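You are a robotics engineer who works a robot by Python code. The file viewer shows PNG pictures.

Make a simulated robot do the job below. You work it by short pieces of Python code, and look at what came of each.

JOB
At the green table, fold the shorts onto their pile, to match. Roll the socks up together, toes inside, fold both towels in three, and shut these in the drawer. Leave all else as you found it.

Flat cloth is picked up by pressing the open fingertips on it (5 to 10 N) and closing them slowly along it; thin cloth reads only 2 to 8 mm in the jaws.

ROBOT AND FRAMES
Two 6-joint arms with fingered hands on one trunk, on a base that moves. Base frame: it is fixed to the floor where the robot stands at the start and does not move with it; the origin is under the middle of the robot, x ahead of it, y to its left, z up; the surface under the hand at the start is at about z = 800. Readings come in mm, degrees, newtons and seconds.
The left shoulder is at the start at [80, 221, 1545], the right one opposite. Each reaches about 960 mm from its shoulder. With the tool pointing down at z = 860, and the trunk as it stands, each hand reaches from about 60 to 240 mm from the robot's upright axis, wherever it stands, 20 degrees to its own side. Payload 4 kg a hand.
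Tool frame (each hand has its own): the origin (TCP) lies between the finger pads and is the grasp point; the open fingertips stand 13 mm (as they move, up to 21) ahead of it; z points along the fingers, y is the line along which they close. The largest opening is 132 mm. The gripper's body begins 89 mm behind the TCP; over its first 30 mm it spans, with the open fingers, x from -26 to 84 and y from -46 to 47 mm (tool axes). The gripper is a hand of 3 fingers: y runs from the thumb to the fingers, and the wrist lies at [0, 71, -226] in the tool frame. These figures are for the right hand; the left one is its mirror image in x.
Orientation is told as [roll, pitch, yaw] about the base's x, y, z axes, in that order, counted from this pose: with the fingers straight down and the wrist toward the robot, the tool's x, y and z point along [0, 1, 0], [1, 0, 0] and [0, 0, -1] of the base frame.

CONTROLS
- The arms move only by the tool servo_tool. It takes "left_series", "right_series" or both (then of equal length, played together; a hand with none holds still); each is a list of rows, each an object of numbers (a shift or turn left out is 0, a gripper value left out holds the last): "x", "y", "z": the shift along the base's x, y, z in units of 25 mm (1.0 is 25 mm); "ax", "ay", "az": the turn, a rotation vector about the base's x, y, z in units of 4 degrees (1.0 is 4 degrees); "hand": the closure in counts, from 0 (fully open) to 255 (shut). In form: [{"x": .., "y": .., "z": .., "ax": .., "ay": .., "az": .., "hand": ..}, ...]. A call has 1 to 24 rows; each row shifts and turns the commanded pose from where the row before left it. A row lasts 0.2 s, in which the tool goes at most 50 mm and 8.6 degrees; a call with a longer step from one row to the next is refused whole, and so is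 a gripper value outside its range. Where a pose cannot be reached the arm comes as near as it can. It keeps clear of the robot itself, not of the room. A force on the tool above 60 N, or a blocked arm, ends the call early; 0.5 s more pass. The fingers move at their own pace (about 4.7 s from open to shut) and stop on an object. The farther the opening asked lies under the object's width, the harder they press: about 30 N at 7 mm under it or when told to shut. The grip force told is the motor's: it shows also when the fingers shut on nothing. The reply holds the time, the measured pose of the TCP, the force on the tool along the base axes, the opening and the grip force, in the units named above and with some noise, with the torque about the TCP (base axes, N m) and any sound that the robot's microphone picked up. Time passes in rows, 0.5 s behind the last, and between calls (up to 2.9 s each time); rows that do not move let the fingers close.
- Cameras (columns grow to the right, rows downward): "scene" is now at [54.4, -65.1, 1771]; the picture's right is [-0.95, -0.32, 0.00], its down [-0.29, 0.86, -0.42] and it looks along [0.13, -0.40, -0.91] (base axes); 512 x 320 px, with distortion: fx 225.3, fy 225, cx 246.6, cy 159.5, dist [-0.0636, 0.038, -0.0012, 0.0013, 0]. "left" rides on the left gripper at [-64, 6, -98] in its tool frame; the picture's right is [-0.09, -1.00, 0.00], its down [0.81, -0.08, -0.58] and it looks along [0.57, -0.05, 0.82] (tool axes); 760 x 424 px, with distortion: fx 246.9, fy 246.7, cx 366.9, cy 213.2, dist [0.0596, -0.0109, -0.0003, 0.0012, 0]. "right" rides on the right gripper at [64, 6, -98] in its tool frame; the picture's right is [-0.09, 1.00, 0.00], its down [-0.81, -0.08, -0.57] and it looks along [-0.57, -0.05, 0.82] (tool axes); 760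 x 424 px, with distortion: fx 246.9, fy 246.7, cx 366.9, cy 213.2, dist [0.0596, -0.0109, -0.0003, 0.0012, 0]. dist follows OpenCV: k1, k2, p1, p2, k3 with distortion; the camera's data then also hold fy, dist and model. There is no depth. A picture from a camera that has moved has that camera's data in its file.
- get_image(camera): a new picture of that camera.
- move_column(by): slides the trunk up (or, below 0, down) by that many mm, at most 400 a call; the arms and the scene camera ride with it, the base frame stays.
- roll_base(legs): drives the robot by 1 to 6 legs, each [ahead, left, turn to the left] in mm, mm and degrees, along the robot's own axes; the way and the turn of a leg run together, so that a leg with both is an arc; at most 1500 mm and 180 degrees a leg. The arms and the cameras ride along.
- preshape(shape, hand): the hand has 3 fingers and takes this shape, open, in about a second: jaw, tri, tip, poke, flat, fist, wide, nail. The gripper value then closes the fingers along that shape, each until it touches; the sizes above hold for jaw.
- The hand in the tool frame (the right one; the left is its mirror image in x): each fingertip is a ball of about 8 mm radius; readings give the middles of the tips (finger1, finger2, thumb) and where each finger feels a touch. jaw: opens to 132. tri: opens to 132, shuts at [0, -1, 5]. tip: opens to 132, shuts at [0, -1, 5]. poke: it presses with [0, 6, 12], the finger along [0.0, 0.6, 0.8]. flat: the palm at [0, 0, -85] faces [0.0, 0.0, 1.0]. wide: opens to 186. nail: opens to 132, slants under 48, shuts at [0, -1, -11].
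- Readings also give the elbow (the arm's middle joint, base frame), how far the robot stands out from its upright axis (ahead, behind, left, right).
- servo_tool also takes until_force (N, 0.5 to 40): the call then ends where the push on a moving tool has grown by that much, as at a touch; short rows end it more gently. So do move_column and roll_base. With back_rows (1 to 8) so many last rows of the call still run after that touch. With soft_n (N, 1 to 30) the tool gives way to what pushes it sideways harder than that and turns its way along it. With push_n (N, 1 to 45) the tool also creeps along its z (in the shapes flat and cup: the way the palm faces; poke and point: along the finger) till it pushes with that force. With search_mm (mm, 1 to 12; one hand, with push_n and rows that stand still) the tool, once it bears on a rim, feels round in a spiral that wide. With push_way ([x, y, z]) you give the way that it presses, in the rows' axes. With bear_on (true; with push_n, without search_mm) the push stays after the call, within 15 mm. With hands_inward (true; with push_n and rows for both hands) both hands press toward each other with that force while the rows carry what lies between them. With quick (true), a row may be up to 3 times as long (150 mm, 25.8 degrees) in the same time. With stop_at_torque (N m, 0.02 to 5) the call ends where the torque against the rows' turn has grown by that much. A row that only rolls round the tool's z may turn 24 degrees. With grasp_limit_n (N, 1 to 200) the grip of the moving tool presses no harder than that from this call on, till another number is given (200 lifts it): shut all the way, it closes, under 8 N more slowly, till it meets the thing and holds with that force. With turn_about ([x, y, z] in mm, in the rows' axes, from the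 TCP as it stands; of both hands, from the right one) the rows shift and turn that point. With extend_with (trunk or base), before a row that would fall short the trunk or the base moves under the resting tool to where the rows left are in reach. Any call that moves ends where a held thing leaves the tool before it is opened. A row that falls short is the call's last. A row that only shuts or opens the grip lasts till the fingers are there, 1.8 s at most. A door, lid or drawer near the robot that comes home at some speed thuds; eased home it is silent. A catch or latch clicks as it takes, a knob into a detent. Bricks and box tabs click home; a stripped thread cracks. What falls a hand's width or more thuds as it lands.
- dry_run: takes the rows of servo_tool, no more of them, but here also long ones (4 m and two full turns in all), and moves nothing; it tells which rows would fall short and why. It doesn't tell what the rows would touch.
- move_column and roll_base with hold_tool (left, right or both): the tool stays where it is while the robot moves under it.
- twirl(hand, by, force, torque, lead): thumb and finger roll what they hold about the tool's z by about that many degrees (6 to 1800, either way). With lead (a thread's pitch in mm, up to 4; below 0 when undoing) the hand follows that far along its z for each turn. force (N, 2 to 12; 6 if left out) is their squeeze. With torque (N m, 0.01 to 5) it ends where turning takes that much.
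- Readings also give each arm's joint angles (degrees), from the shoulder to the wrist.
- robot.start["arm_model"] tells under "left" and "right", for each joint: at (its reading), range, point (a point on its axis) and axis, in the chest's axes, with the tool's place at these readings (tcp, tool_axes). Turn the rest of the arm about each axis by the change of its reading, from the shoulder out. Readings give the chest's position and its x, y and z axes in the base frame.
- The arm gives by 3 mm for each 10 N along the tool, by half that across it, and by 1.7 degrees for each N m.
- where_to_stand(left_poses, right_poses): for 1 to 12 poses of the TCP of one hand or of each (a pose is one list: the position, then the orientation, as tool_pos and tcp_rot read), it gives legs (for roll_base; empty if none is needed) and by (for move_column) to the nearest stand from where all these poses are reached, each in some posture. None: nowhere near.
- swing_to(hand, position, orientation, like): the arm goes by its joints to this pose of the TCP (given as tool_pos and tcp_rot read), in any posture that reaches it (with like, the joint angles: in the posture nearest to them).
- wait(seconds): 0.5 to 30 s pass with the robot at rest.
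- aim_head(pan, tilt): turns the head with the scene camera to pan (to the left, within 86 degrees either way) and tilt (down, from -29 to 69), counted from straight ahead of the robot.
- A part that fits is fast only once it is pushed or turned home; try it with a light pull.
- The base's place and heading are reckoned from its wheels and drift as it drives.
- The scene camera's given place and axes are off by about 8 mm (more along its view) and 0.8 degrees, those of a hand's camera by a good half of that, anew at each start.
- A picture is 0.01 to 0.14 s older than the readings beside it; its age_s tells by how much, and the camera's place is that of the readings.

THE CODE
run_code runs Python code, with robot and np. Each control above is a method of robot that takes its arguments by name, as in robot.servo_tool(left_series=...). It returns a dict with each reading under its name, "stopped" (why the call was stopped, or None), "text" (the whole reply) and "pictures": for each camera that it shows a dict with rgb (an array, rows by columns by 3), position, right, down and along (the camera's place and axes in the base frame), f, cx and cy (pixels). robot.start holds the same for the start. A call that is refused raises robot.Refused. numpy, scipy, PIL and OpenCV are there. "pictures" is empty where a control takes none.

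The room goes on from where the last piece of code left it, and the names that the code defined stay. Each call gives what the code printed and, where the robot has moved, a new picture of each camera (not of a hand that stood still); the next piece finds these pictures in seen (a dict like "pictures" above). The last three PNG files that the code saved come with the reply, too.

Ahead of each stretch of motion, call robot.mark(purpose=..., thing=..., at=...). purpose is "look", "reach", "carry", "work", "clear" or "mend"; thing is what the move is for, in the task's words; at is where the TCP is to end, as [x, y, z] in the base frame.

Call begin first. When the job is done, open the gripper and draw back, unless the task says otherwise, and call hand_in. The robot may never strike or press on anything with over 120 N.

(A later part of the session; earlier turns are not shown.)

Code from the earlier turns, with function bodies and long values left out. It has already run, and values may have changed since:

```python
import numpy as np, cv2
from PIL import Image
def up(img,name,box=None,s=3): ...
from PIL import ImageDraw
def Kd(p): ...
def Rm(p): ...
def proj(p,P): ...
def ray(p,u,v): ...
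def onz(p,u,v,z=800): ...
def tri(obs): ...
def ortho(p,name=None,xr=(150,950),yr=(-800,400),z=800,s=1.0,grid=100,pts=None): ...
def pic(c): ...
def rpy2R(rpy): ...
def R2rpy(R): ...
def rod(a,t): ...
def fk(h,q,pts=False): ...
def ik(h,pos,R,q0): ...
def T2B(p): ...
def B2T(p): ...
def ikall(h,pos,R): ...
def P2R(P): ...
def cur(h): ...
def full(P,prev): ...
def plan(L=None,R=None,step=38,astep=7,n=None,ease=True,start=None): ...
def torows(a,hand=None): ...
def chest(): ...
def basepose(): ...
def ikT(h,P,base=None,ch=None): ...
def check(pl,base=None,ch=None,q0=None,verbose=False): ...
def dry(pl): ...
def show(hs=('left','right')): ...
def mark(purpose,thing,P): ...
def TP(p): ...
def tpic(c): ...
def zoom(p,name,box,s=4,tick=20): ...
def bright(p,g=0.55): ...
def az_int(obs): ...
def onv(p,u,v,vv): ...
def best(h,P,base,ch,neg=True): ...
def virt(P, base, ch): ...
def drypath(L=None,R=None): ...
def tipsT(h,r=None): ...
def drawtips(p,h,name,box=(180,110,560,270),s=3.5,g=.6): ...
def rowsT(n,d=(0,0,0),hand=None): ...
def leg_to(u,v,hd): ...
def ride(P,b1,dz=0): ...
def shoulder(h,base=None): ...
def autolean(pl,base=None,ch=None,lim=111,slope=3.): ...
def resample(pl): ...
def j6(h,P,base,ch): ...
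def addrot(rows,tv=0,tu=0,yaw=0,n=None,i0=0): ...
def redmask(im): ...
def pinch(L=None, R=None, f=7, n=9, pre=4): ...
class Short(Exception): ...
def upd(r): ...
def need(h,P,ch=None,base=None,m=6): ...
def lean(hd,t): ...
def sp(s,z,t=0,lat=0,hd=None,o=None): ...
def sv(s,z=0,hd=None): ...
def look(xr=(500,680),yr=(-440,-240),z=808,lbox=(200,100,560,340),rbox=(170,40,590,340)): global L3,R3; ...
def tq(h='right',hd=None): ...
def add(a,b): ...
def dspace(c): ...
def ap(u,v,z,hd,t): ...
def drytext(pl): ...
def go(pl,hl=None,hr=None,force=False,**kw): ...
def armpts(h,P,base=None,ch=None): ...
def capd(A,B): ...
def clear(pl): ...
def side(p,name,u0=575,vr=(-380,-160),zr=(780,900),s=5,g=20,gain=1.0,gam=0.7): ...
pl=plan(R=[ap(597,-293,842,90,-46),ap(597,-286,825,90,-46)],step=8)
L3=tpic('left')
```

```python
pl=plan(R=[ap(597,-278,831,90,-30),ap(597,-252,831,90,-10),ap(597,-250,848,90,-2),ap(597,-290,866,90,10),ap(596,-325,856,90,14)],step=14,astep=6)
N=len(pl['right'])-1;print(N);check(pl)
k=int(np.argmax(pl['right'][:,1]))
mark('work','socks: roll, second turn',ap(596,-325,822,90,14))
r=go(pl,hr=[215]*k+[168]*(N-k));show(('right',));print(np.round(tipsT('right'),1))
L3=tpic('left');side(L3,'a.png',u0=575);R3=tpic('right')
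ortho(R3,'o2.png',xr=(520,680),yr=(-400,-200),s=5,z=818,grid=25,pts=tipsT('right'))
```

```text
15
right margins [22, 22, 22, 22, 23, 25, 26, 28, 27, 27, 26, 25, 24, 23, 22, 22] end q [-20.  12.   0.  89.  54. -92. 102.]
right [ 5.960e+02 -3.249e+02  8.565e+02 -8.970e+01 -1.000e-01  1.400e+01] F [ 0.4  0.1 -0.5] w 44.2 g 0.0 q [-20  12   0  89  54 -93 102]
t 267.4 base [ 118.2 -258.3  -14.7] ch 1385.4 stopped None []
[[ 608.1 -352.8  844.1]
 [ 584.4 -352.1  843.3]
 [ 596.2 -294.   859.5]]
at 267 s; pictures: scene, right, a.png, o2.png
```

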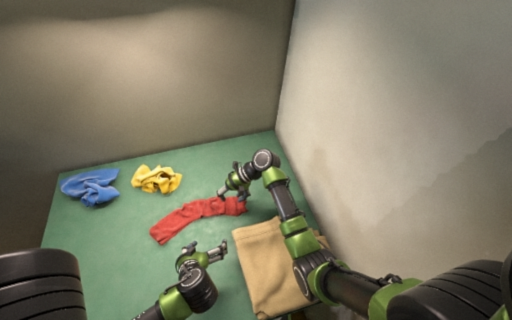

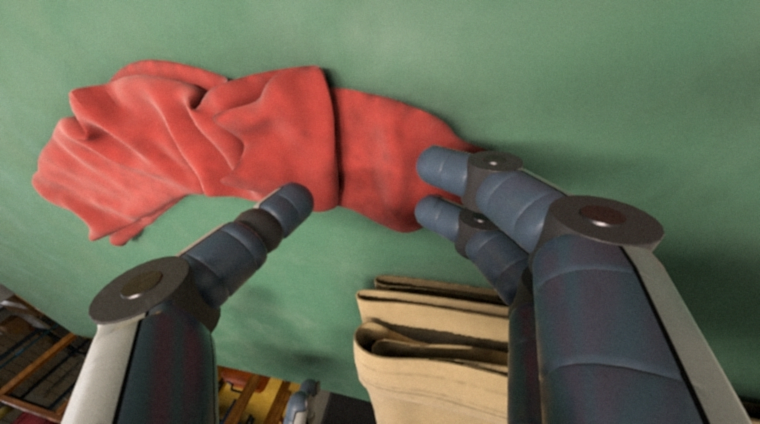

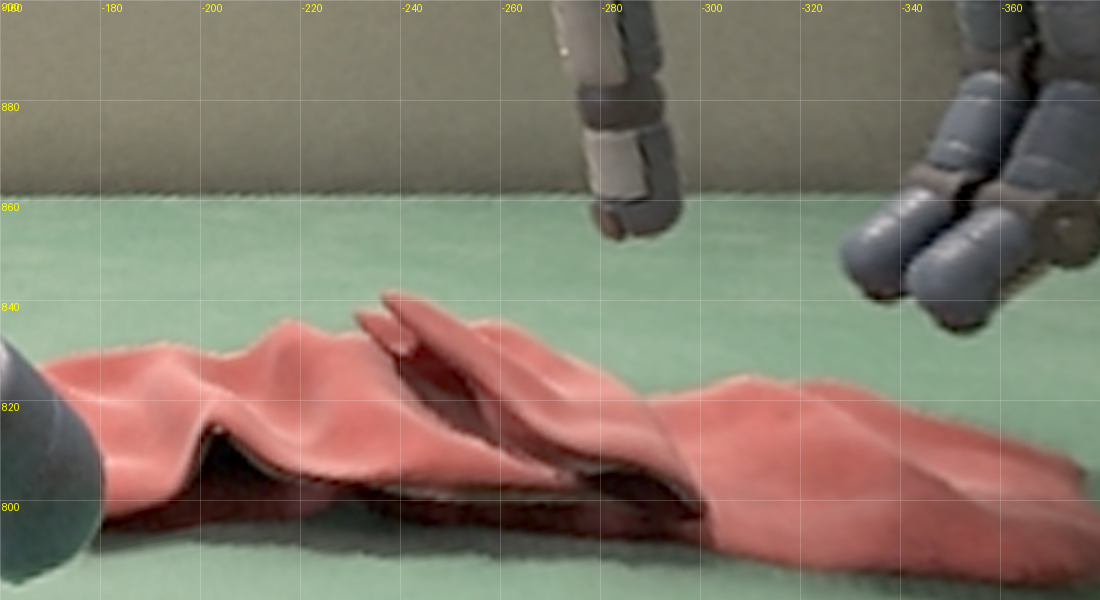

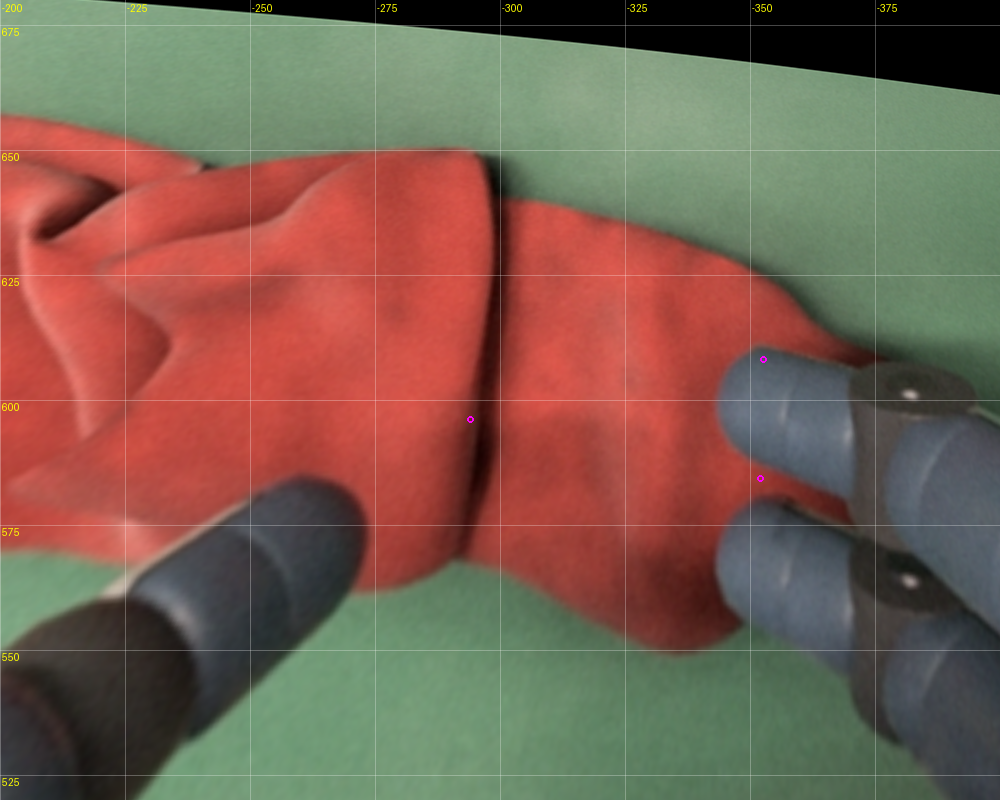

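```python
S=tpic('scene')
ortho(L3,'o1.png',xr=(500,700),yr=(-440,-200),s=4,z=804,grid=25)
ortho(R3,'o2.png',xr=(500,700),yr=(-440,-200),s=4,z=804,grid=25,pts=tipsT('right'))
ortho(S,'o3.png',xr=(500,700),yr=(-440,-200),s=4,z=804,grid=25)
```

```text
at 267 s; pictures: o1.png, o2.png, o3.png
```

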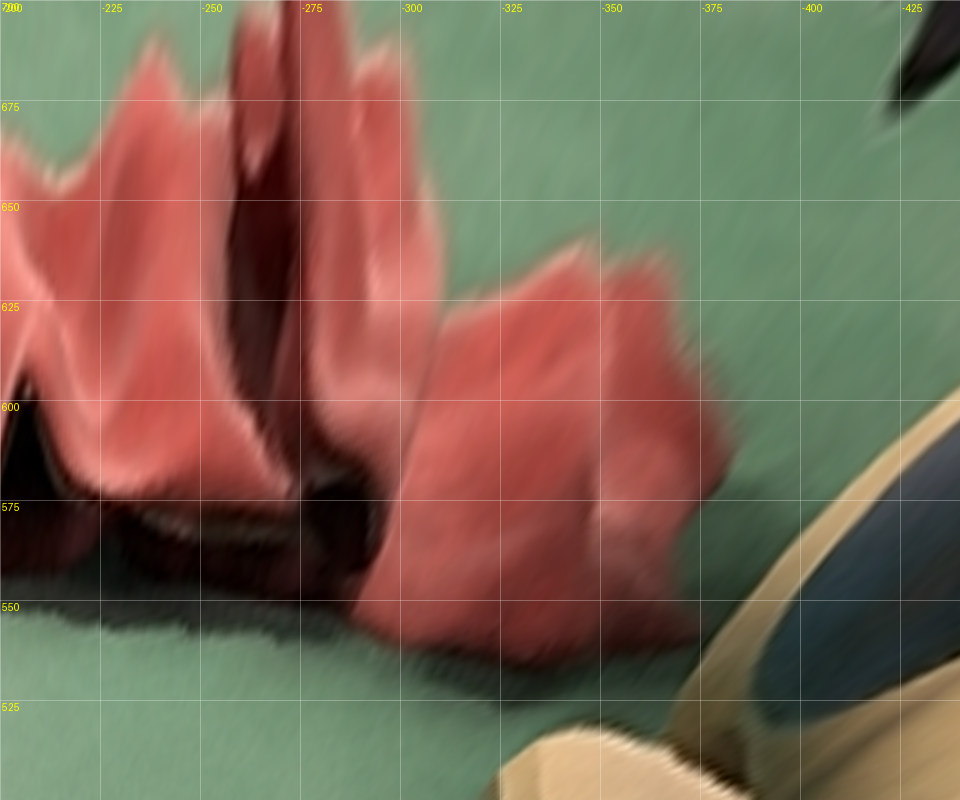

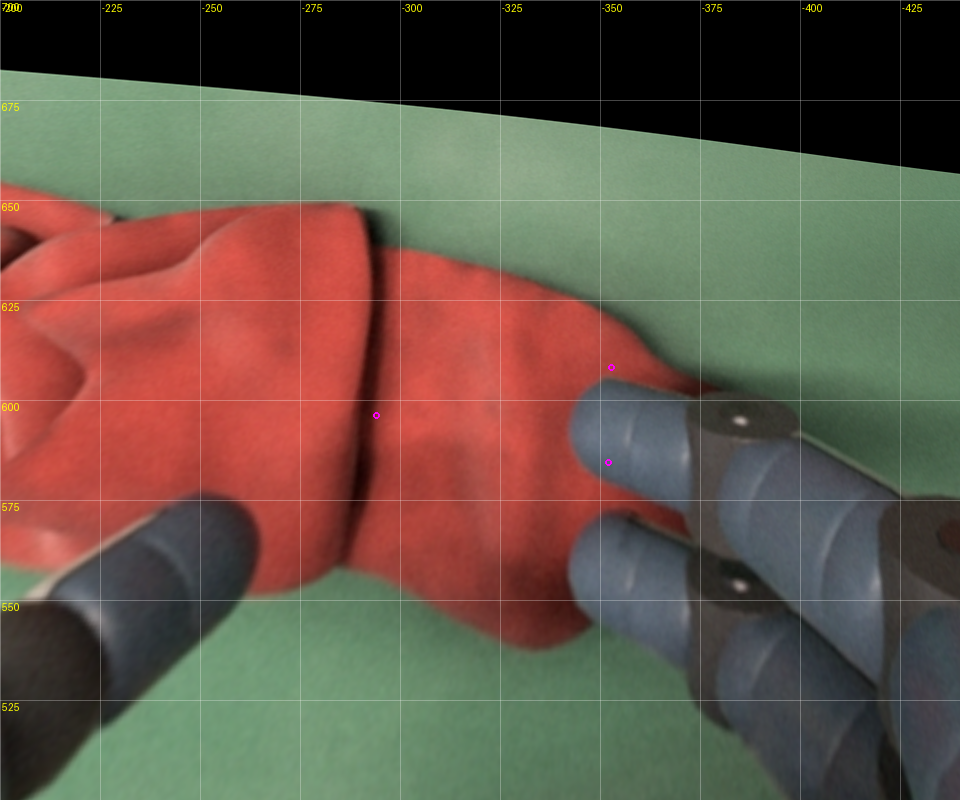

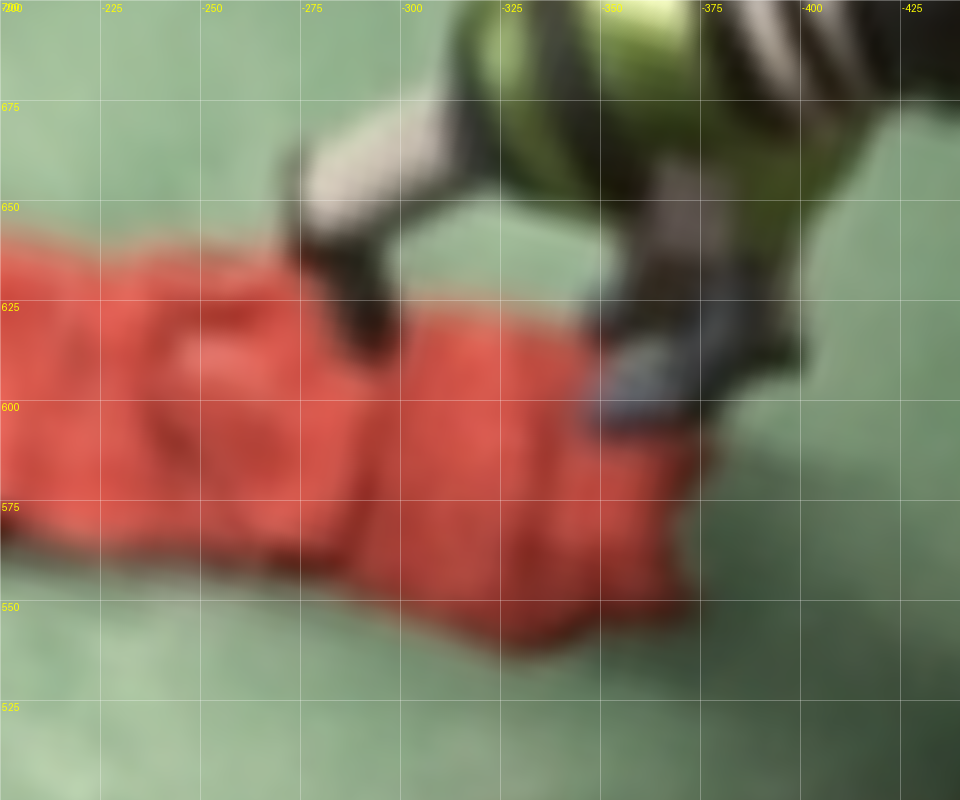

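```python
mark('reach','socks: lower toe',ap(590,-348,820,90,0))
r=go(plan(R=[ap(591,-346,838,90,4),ap(590,-348,820,90,0)],step=14),hr=201)
r=pinch(R=(201,(0,12,0)),f=8,n=7,pre=3);show(('right',))
mark('work','socks: fold the lower toe over',ap(598,-256,831,90,-46))
r=go(plan(R=[ap(593,-326,838,90,-16),ap(596,-296,852,90,-38)],step=12));show(('right',))
L3=tpic('left');side(L3,'a.png',u0=575)
```

```text
>> left_mean force: [-0.8, 0.54, 0.7]
  >> right_mean force: [-0.99, -1.71, 8.06]
right [ 5.912e+02 -3.368e+02  8.120e+02 -9.010e+01  1.000e-01  2.000e-01] F [-0.5 -2.   8.2] w 13.1 g 30.3 q [-25  12   0  86  39 -89 103]
t 271.7 base [ 118.2 -258.3  -14.7] ch 1385.4 stopped None []
right [ 5.948e+02 -2.958e+02  8.491e+02 -9.010e+01 -2.000e-01 -3.790e+01] F [-0.9 -0.5 -0.3] w 10.2 g 29.8 q [-46  24   0  74   2 -97 122]
t 273.8 base [ 118.2 -258.3  -14.7] ch 1385.4 stopped None []
at 274 s; pictures: scene, right, a.png
```

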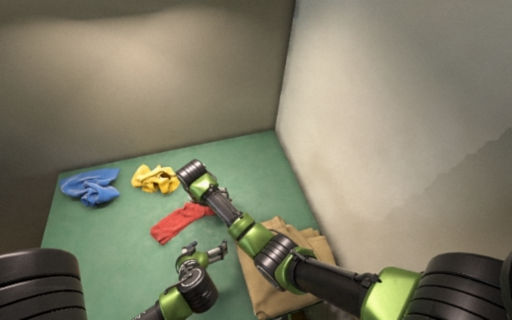

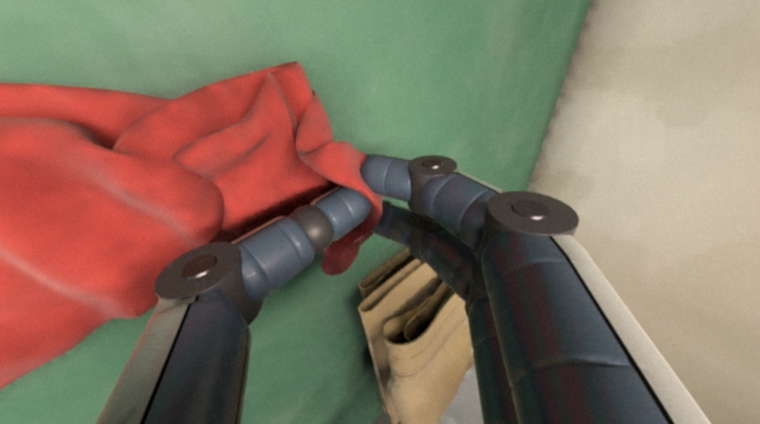

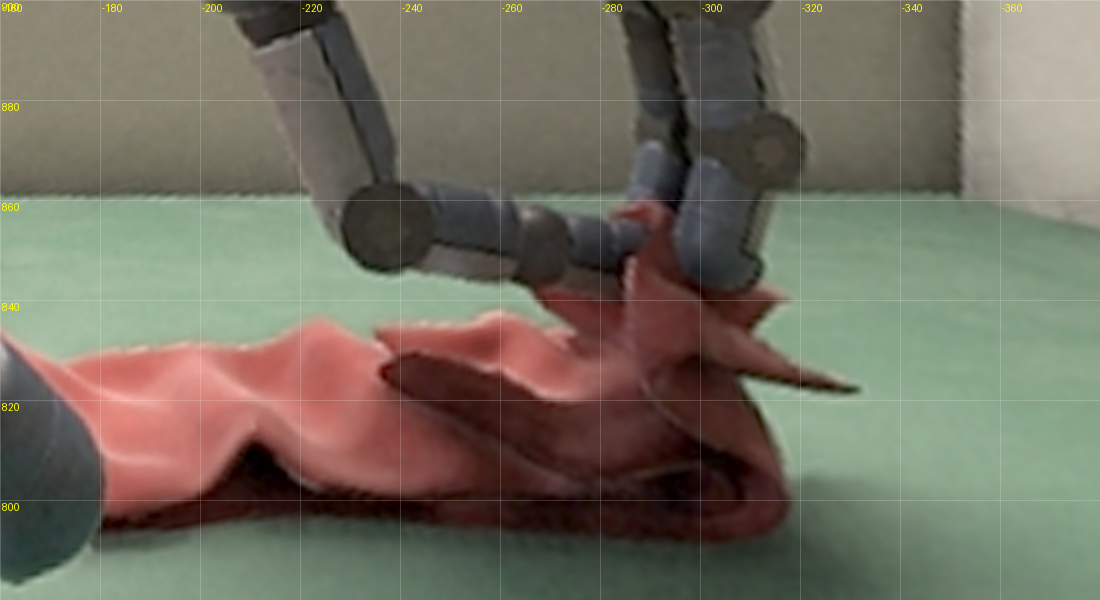

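```python
r=go(plan(R=[ap(598,-270,845,90,-45),ap(599,-255,831,90,-46)],step=10));show(('right',))
L3=tpic('left');side(L3,'a.png',u0=575)
```

```text
right [ 598.9 -254.1  831.   -89.8    0.   -46. ] F [-1.  -1.2  0.8] w 10.2 g 30.6 q [-52  33   0  54  -5 -91 127]
t 275.7 base [ 118.2 -258.3  -14.7] ch 1385.4 stopped None []
at 276 s; pictures: scene, right, a.png
```

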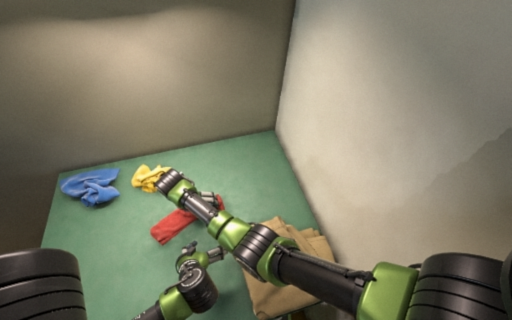

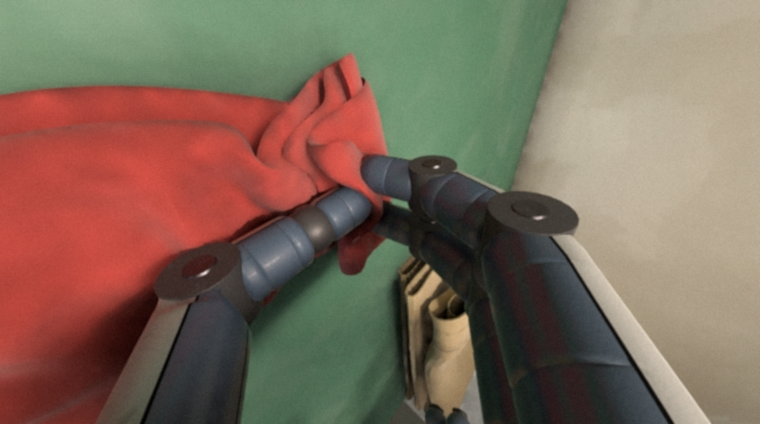

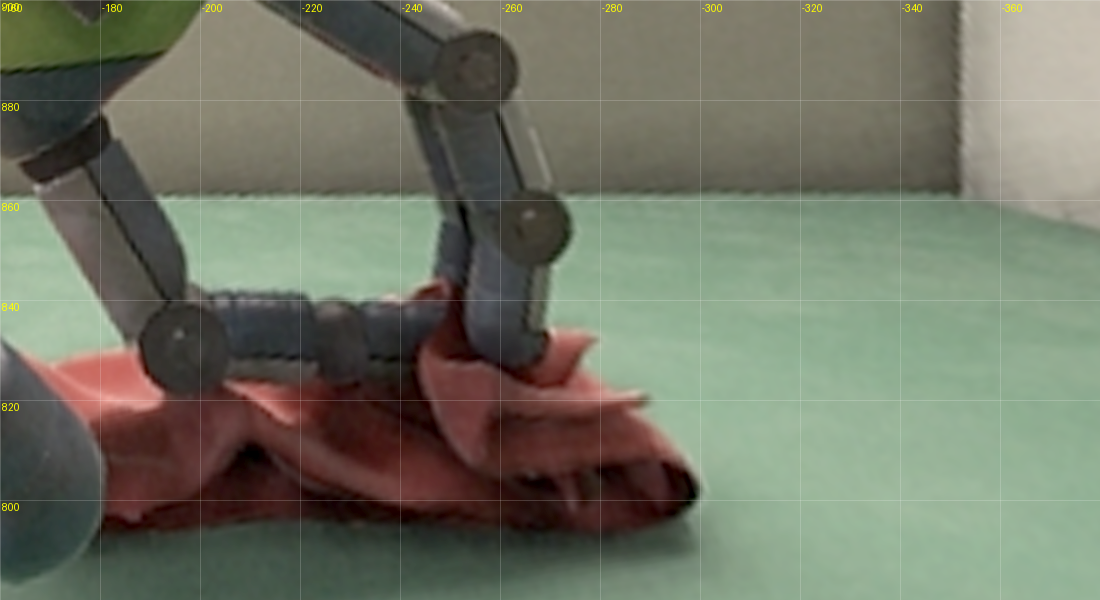

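```python
pl=plan(R=[ap(599,-247,836,90,-30),ap(599,-228,838,90,-10),ap(599,-230,856,90,-2),ap(599,-262,872,90,10),ap(599,-288,862,90,16)],step=14,astep=6)
N=len(pl['right'])-1
k=int(np.argmax(pl['right'][:,1]))
mark('work','socks: roll, second turn',ap(599,-288,822,90,16))
r=go(pl,hr=[215]*k+[178]*(N-k));show(('right',));print(np.round(tipsT('right'),1))
L3=tpic('left');side(L3,'a.png',u0=575);R3=tpic('right')
ortho(R3,'o2.png',xr=(520,680),yr=(-360,-160),s=5,z=820,grid=25,pts=tipsT('right'))
```

```text
right [ 599.2 -288.4  861.7  -89.9   -0.    15.7] F [ 0.5  1.1 -0.2] w 39.4 g 0.1 q [-24  13   0  88  55 -89 104]
t 279.1 base [ 118.2 -258.3  -14.7] ch 1385.4 stopped None []
[[ 611.4 -314.   849.6]
 [ 587.9 -314.3  849.2]
 [ 598.8 -259.6  865.6]]
at 279 s; pictures: scene, right, a.png, o2.png
```

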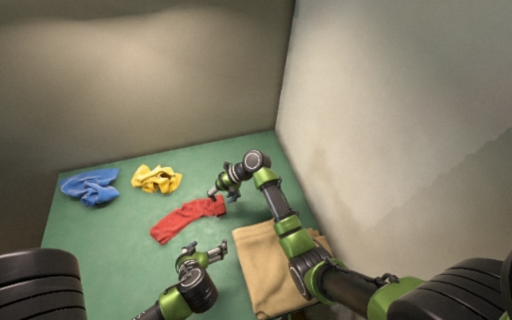

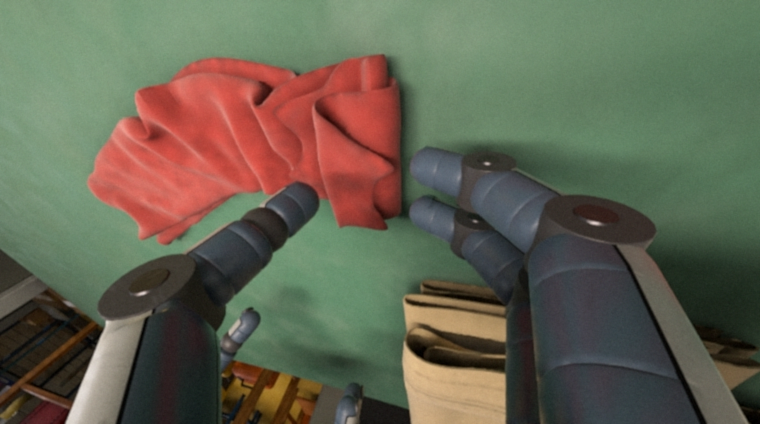

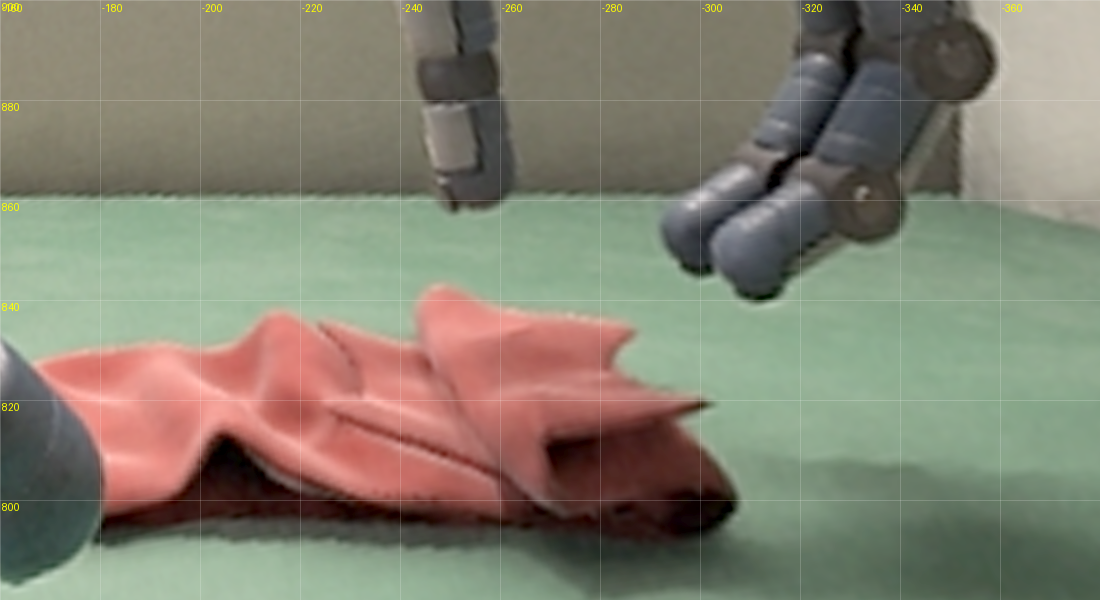

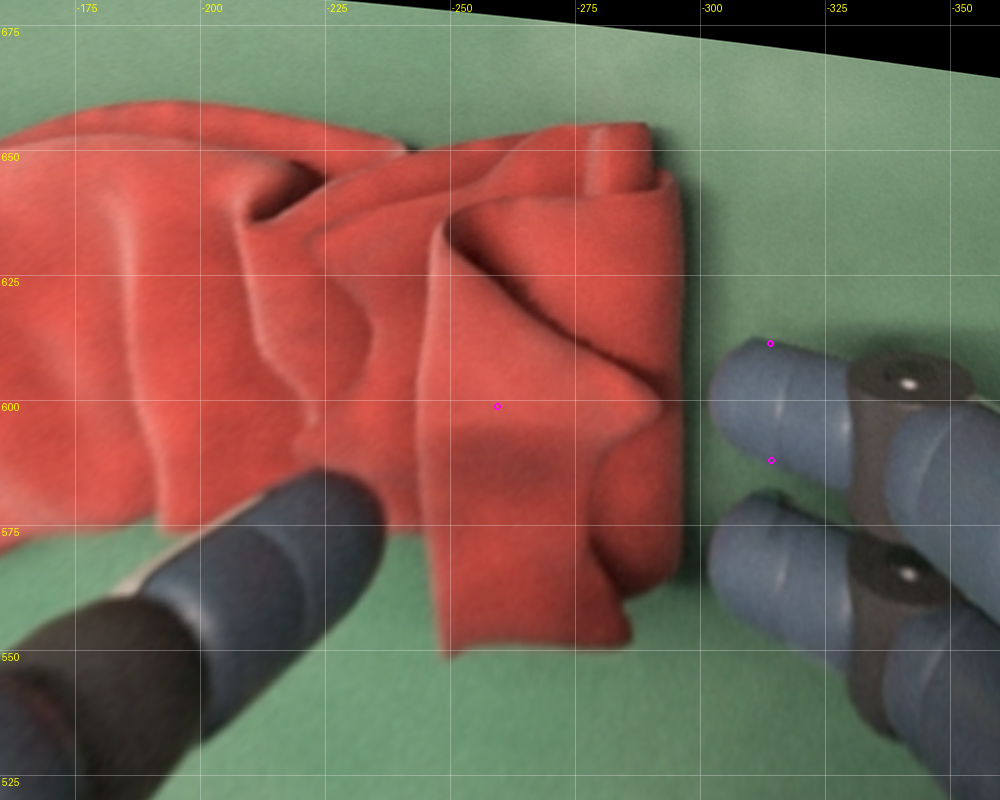

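```python
r=go(plan(R=[ap(604,-288,826,90,13)],step=12))
r=pinch(R=(178,(0,12,2.5)),f=7,n=7,pre=3);show(('right',));print(np.round(tipsT('right'),1))
L3=tpic('left');side(L3,'b.png',u0=575)
r=go(plan(R=[ap(604,-270,842,90,0),ap(604,-245,864,90,-26)],step=12));show(('right',))
L3=tpic('left');side(L3,'a.png',u0=575)
```

```text
>> left_mean force: [-0.65, 0.28, 0.57]
  >> right_mean force: [-0.37, -0.88, 5.12]
right [ 604.4 -272.5  816.8  -90.4   -0.    13.4] F [-0.5 -0.4  5. ] w 2.2 g 29.8 q [-26  15   0  80  52 -83 101]
t 283.9 base [ 118.2 -258.3  -14.7] ch 1385.4 stopped None []
[[ 616.3 -274.3  810.4]
 [ 593.3 -275.7  809.7]
 [ 603.6 -256.2  816.6]]
right [ 6.027e+02 -2.451e+02  8.615e+02 -8.970e+01 -1.000e-01 -2.610e+01] F [-0.6 -0.2  0.5] w 2.9 g 29.8 q [-46  26   0  75  12 -94 123]
t 286.2 base [ 118.2 -258.3  -14.7] ch 1385.4 stopped None []
at 286 s; pictures: scene, right, b.png, a.png
```

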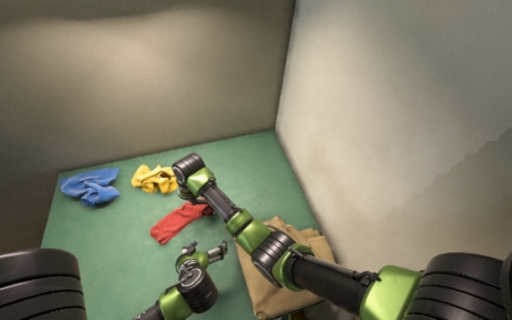

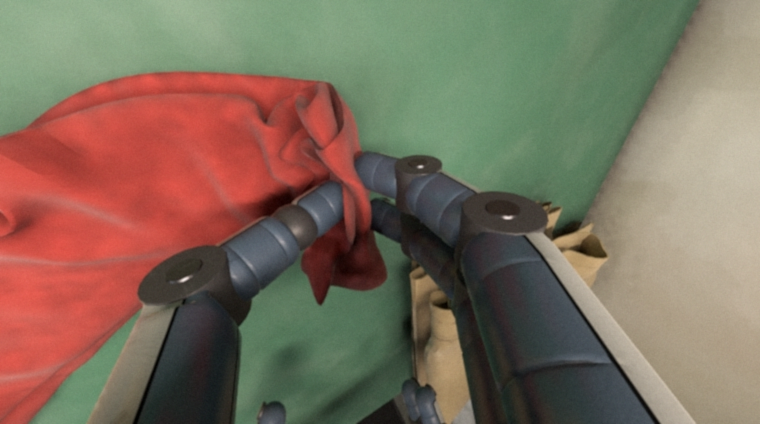

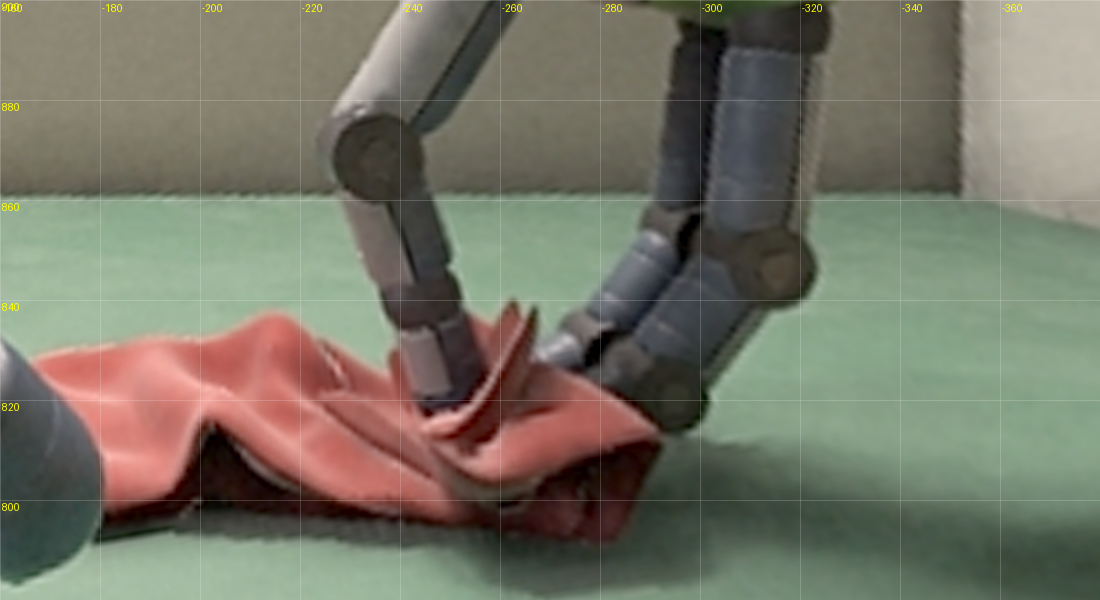

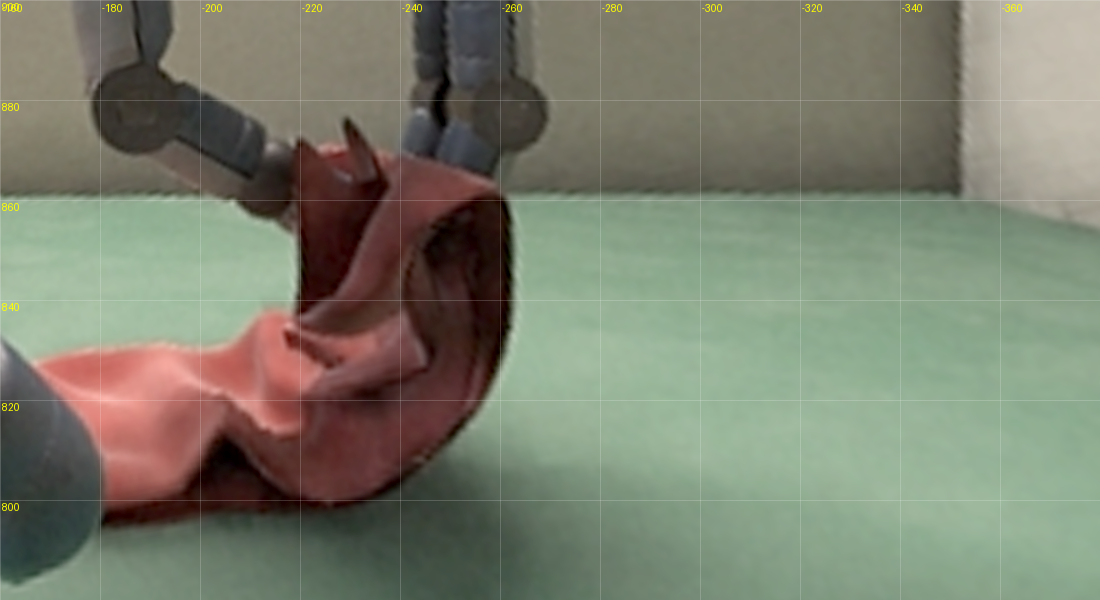

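```python
pl=plan(R=[ap(605,-218,864,93,-38),ap(605,-199,853,96,-45),ap(605,-192,840,97,-46)],step=10);check(pl)
r=go(pl);show(('right',))
L3=tpic('left');side(L3,'a.png',u0=575,vr=(-320,-100))
```

```text
right margins [21, 20, 20, 21, 21, 23, 25, 27, 29] end q [-57.  41.   0.  41.  -5. -86. 126.]
right [ 606.  -191.7  839.9  -82.9    5.6  -45.9] F [-1.3 -0.4  0.8] w 2.9 g 29.9 q [-57  42   0  41  -5 -86 126]
t 289.2 base [ 118.2 -258.3  -14.7] ch 1385.4 stopped None []
at 289 s; pictures: scene, right, a.png
```

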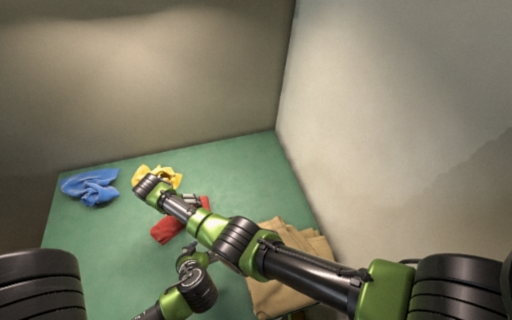

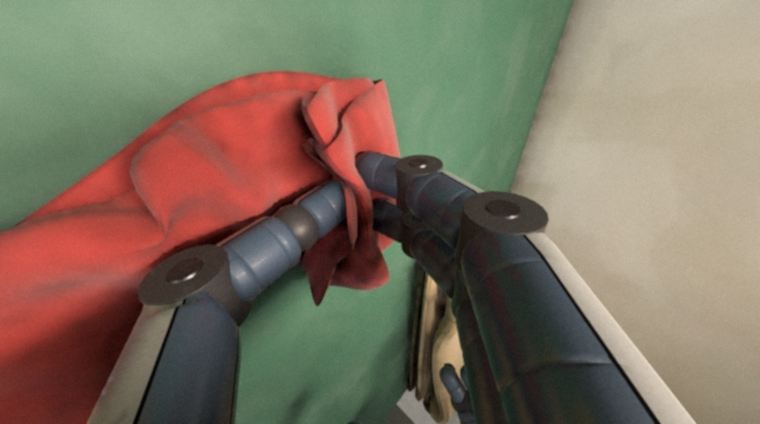

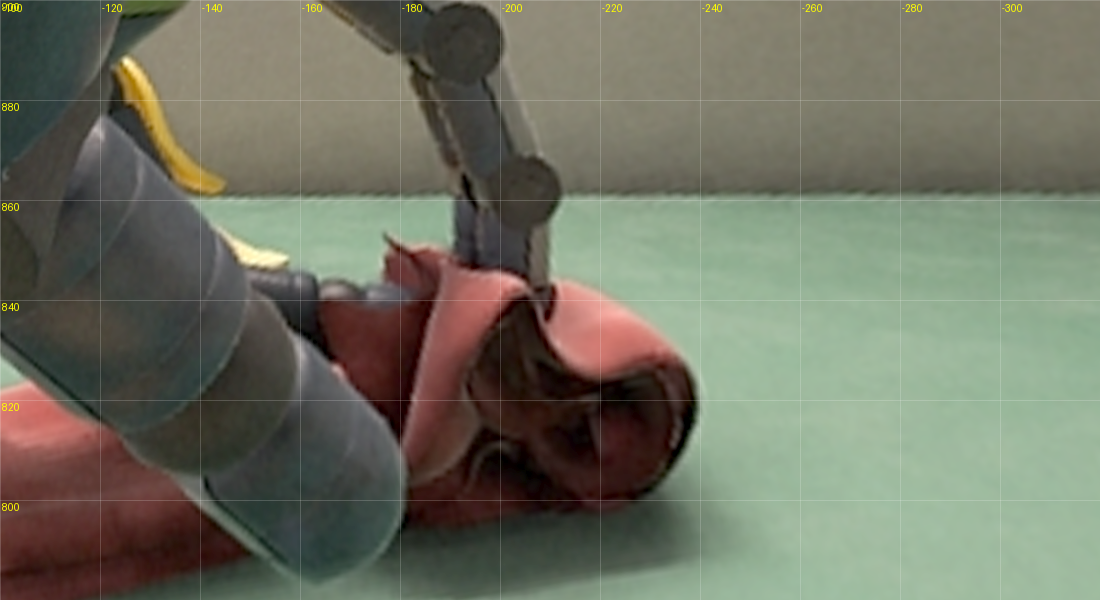

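```python
pl=plan(R=[ap(605,-183,841,97,-30),ap(602,-162,841,97,-10),ap(602,-163,862,97,-2),ap(605,-190,880,97,10),ap(607,-214,872,97,20)],step=14,astep=6)
N=len(pl['right'])-1
k=int(np.argmax(pl['right'][:,1]))
mark('work','socks: roll, third turn',ap(607,-214,825,97,20))
r=go(pl,hr=[215]*k+[165]*(N-k));show(('right',));print(np.round(tipsT('right'),1))
L3=tpic('left');side(L3,'a.png',u0=575,vr=(-320,-100));R3=tpic('right')
ortho(R3,'o2.png',xr=(500,700),yr=(-290,-60),s=4.5,z=825,grid=25,pts=tipsT('right'))
```

```text
right [ 607.1 -214.6  872.7  -83.1   -2.3   20.1] F [-0.1  0.7 -0.2] w 46.4 g 0.0 q [-30  19   0  80  59 -87 102]
t 292.8 base [ 118.2 -258.3  -14.7] ch 1385.4 stopped None []
[[ 621.8 -240.2  857.3]
 [ 598.7 -243.6  856.8]
 [ 602.7 -183.2  879.9]]
at 293 s; pictures: scene, right, a.png, o2.png
```

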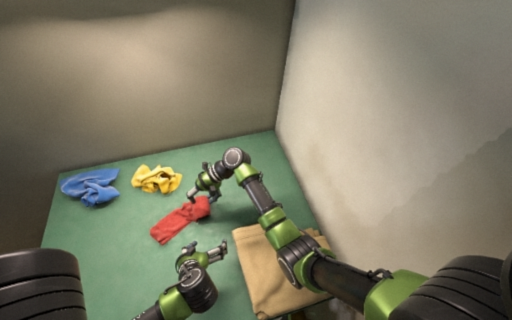

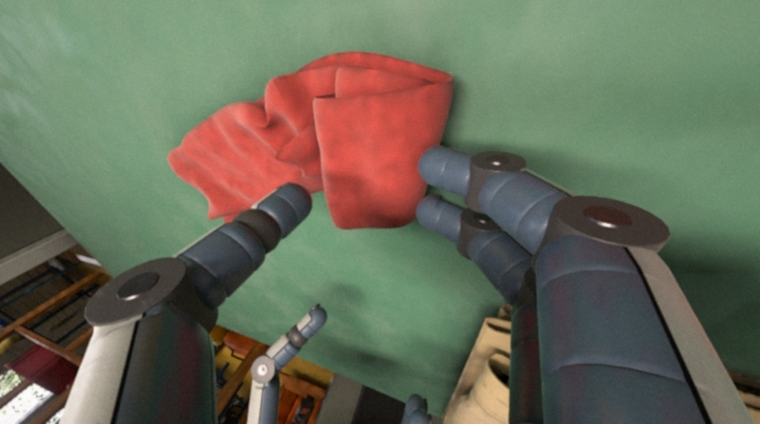

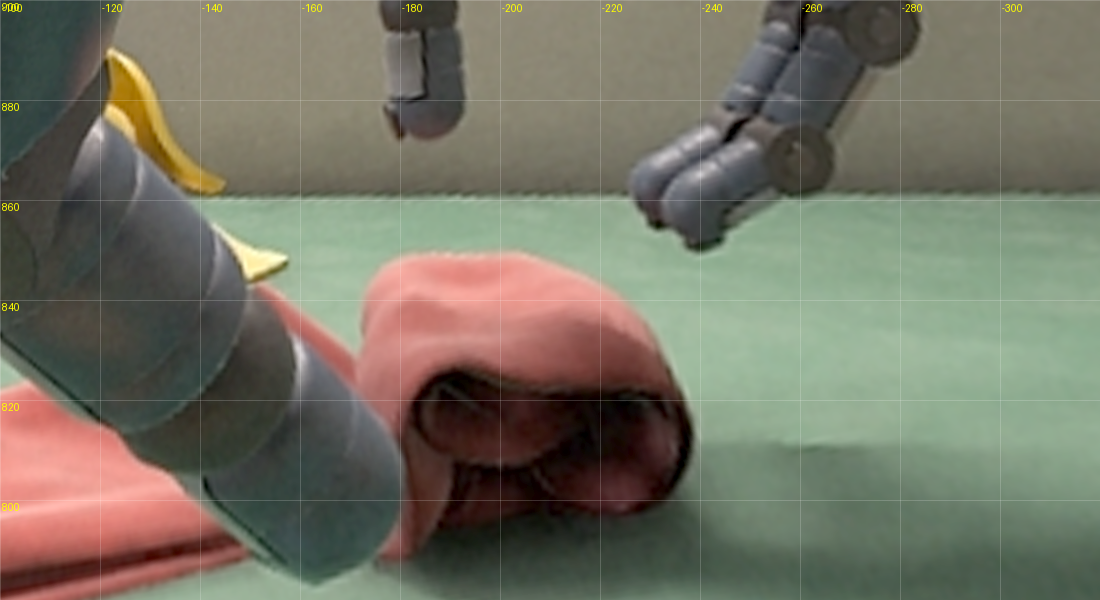

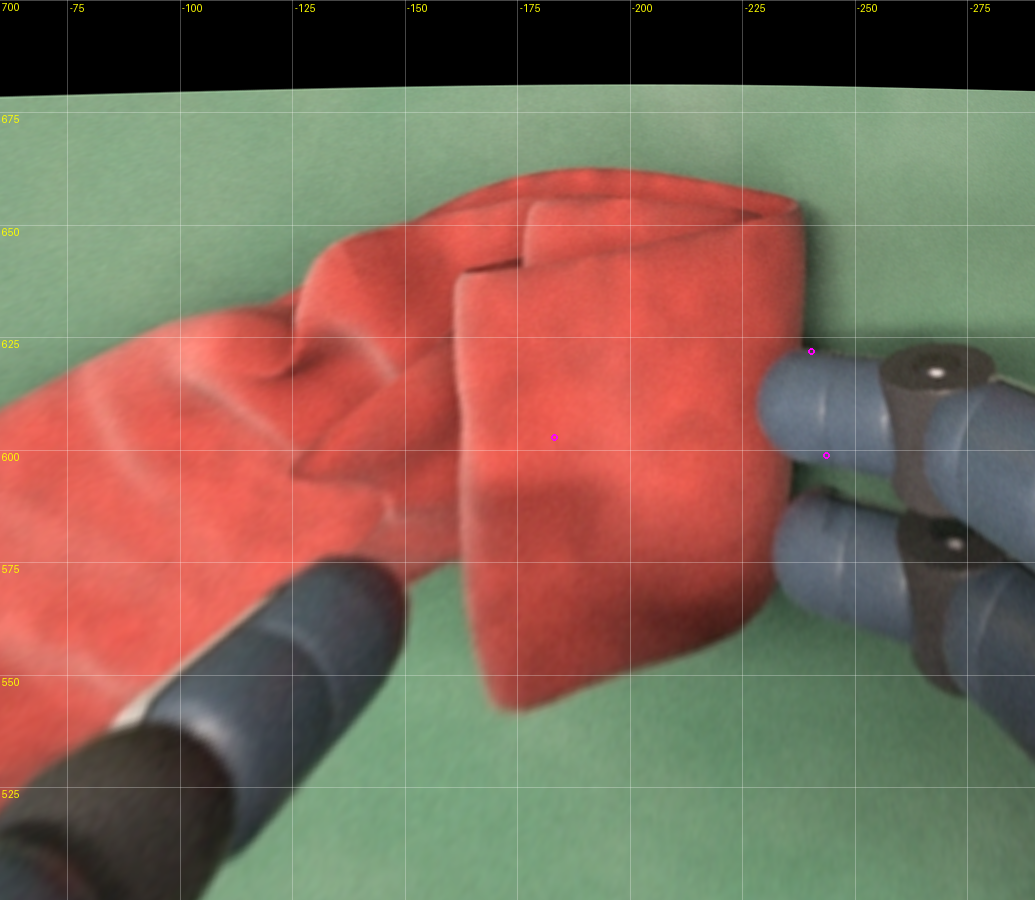

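```python
r=go(plan(R=[ap(605,-224,856,94,15),ap(605,-224,828,94,13)],step=14),hr=165)
e=np.array([np.cos(np.radians(94)),np.sin(np.radians(94)),0.2])
r=pinch(R=(165,e*13),f=7,n=8,pre=3);show(('right',));print(np.round(tipsT('right'),1))
L3=tpic('left');side(L3,'b.png',u0=575,vr=(-320,-100))
c=cur('right')
r=go(plan(R=[ap(604,c[1]+4,845,95,0),ap(602,-200,872,100,-20),ap(592,-250,876,102,-28),ap(582,-300,874,100,-30)],step=18));show(('right',))
L3=tpic('left');side(L3,'a.png',u0=555,vr=(-360,-140))
S=tpic('scene');ortho(S,'o1.png',xr=(440,720),yr=(-400,0),s=2.5,z=808,grid=50)
```

```text
>> left_mean force: [-0.61, 0.35, 0.54]
  >> right_mean force: [-0.7, -0.9, 4.19]
right [ 604.  -207.4  815.6  -85.9   -0.9   13. ] F [-1.  -0.8  5. ] w 18.2 g 30.2 q [-34  19   0  73  52 -80 101]
t 297.5 base [ 118.2 -258.3  -14.7] ch 1385.5 stopped None []
[[ 616.8 -216.1  810.5]
 [ 592.8 -219.2  810. ]
 [ 603.2 -197.5  817.9]]
right [ 581.7 -299.2  871.7  -79.9    5.5  -29.7] F [-1.  -0.3  0.1] w 15.7 g 29.9 q [ -44   19    0   88    9 -103  112]
t 300.4 base [ 118.2 -258.3  -14.7] ch 1385.4 stopped None []
at 300 s; pictures: scene, right, b.png, a.png, o1.png
```

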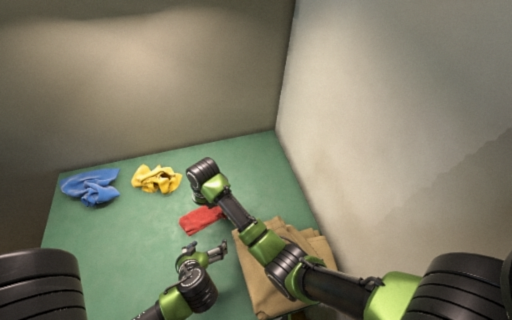

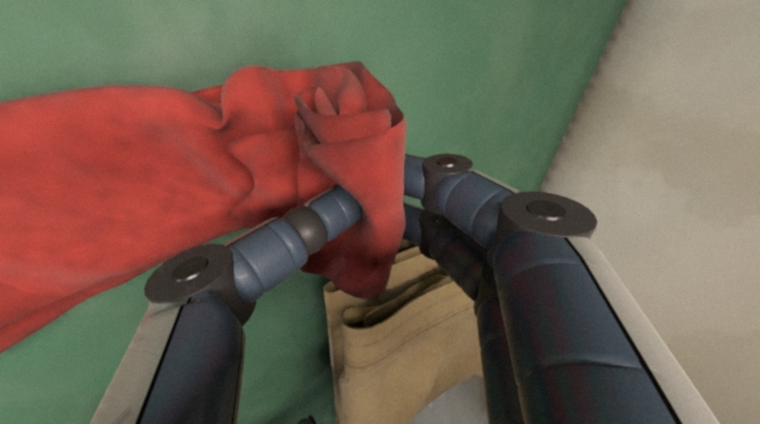

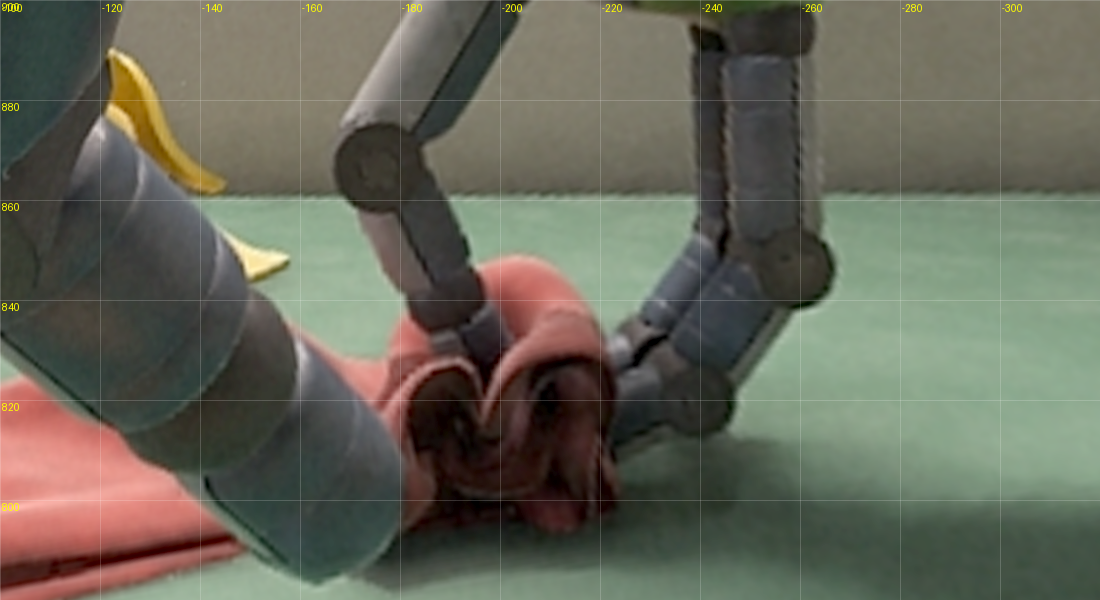

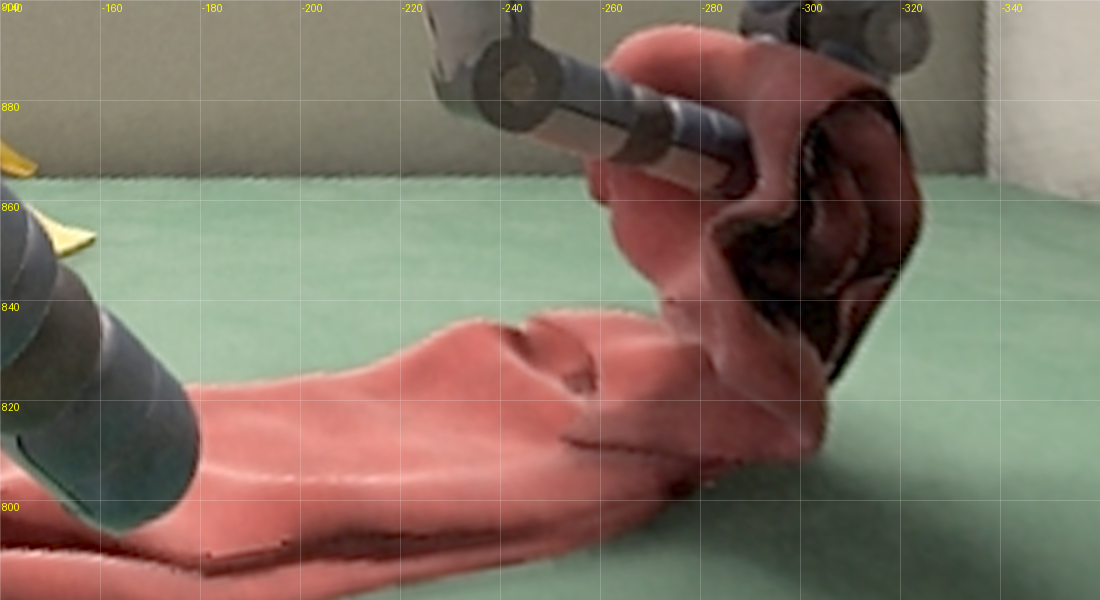

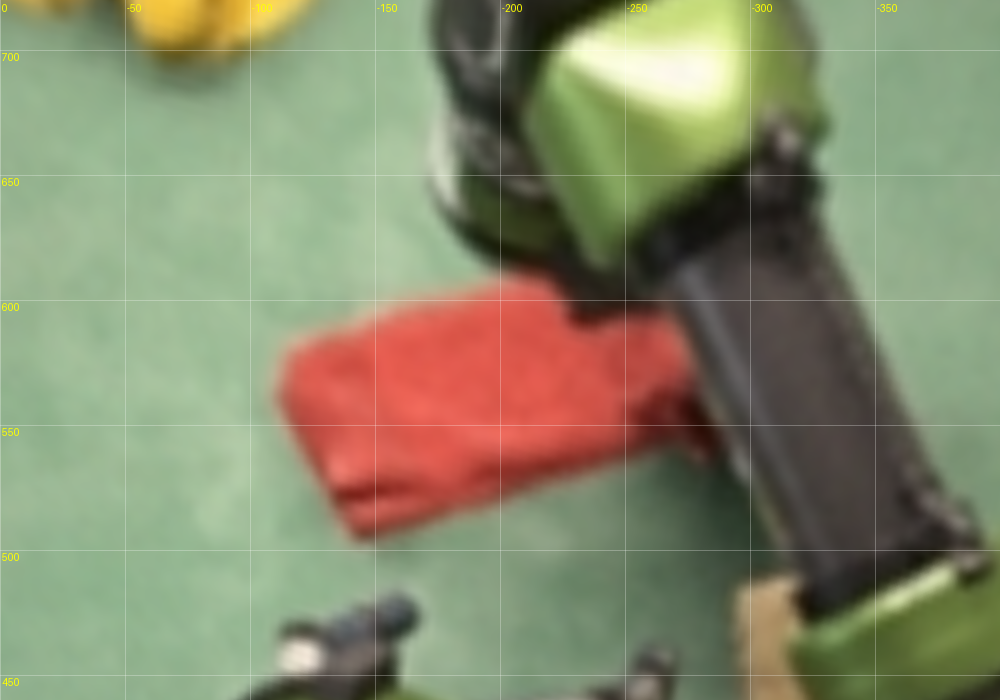

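```python
pl=plan(R=[ap(581,-275,871,102,-40),ap(580,-256,858,104,-46),ap(579,-248,843,104,-46)],step=10);check(pl)
r=go(pl);show(('right',))
L3=tpic('left');side(L3,'a.png',u0=550,vr=(-360,-140))
```

```text
right margins [12, 12, 12, 12, 13, 14, 16, 17, 18] end q [-55.  26.   0.  68.  -5. -96. 116.]
right [ 579.1 -248.3  843.2  -76.    10.8  -44.4] F [-1.4 -1.6 -0.1] w 15.4 g 29.6 q [-55  26   0  68  -5 -97 116]
t 302.5 base [ 118.2 -258.3  -14.7] ch 1385.4 stopped None []
at 303 s; pictures: scene, right, a.png
```

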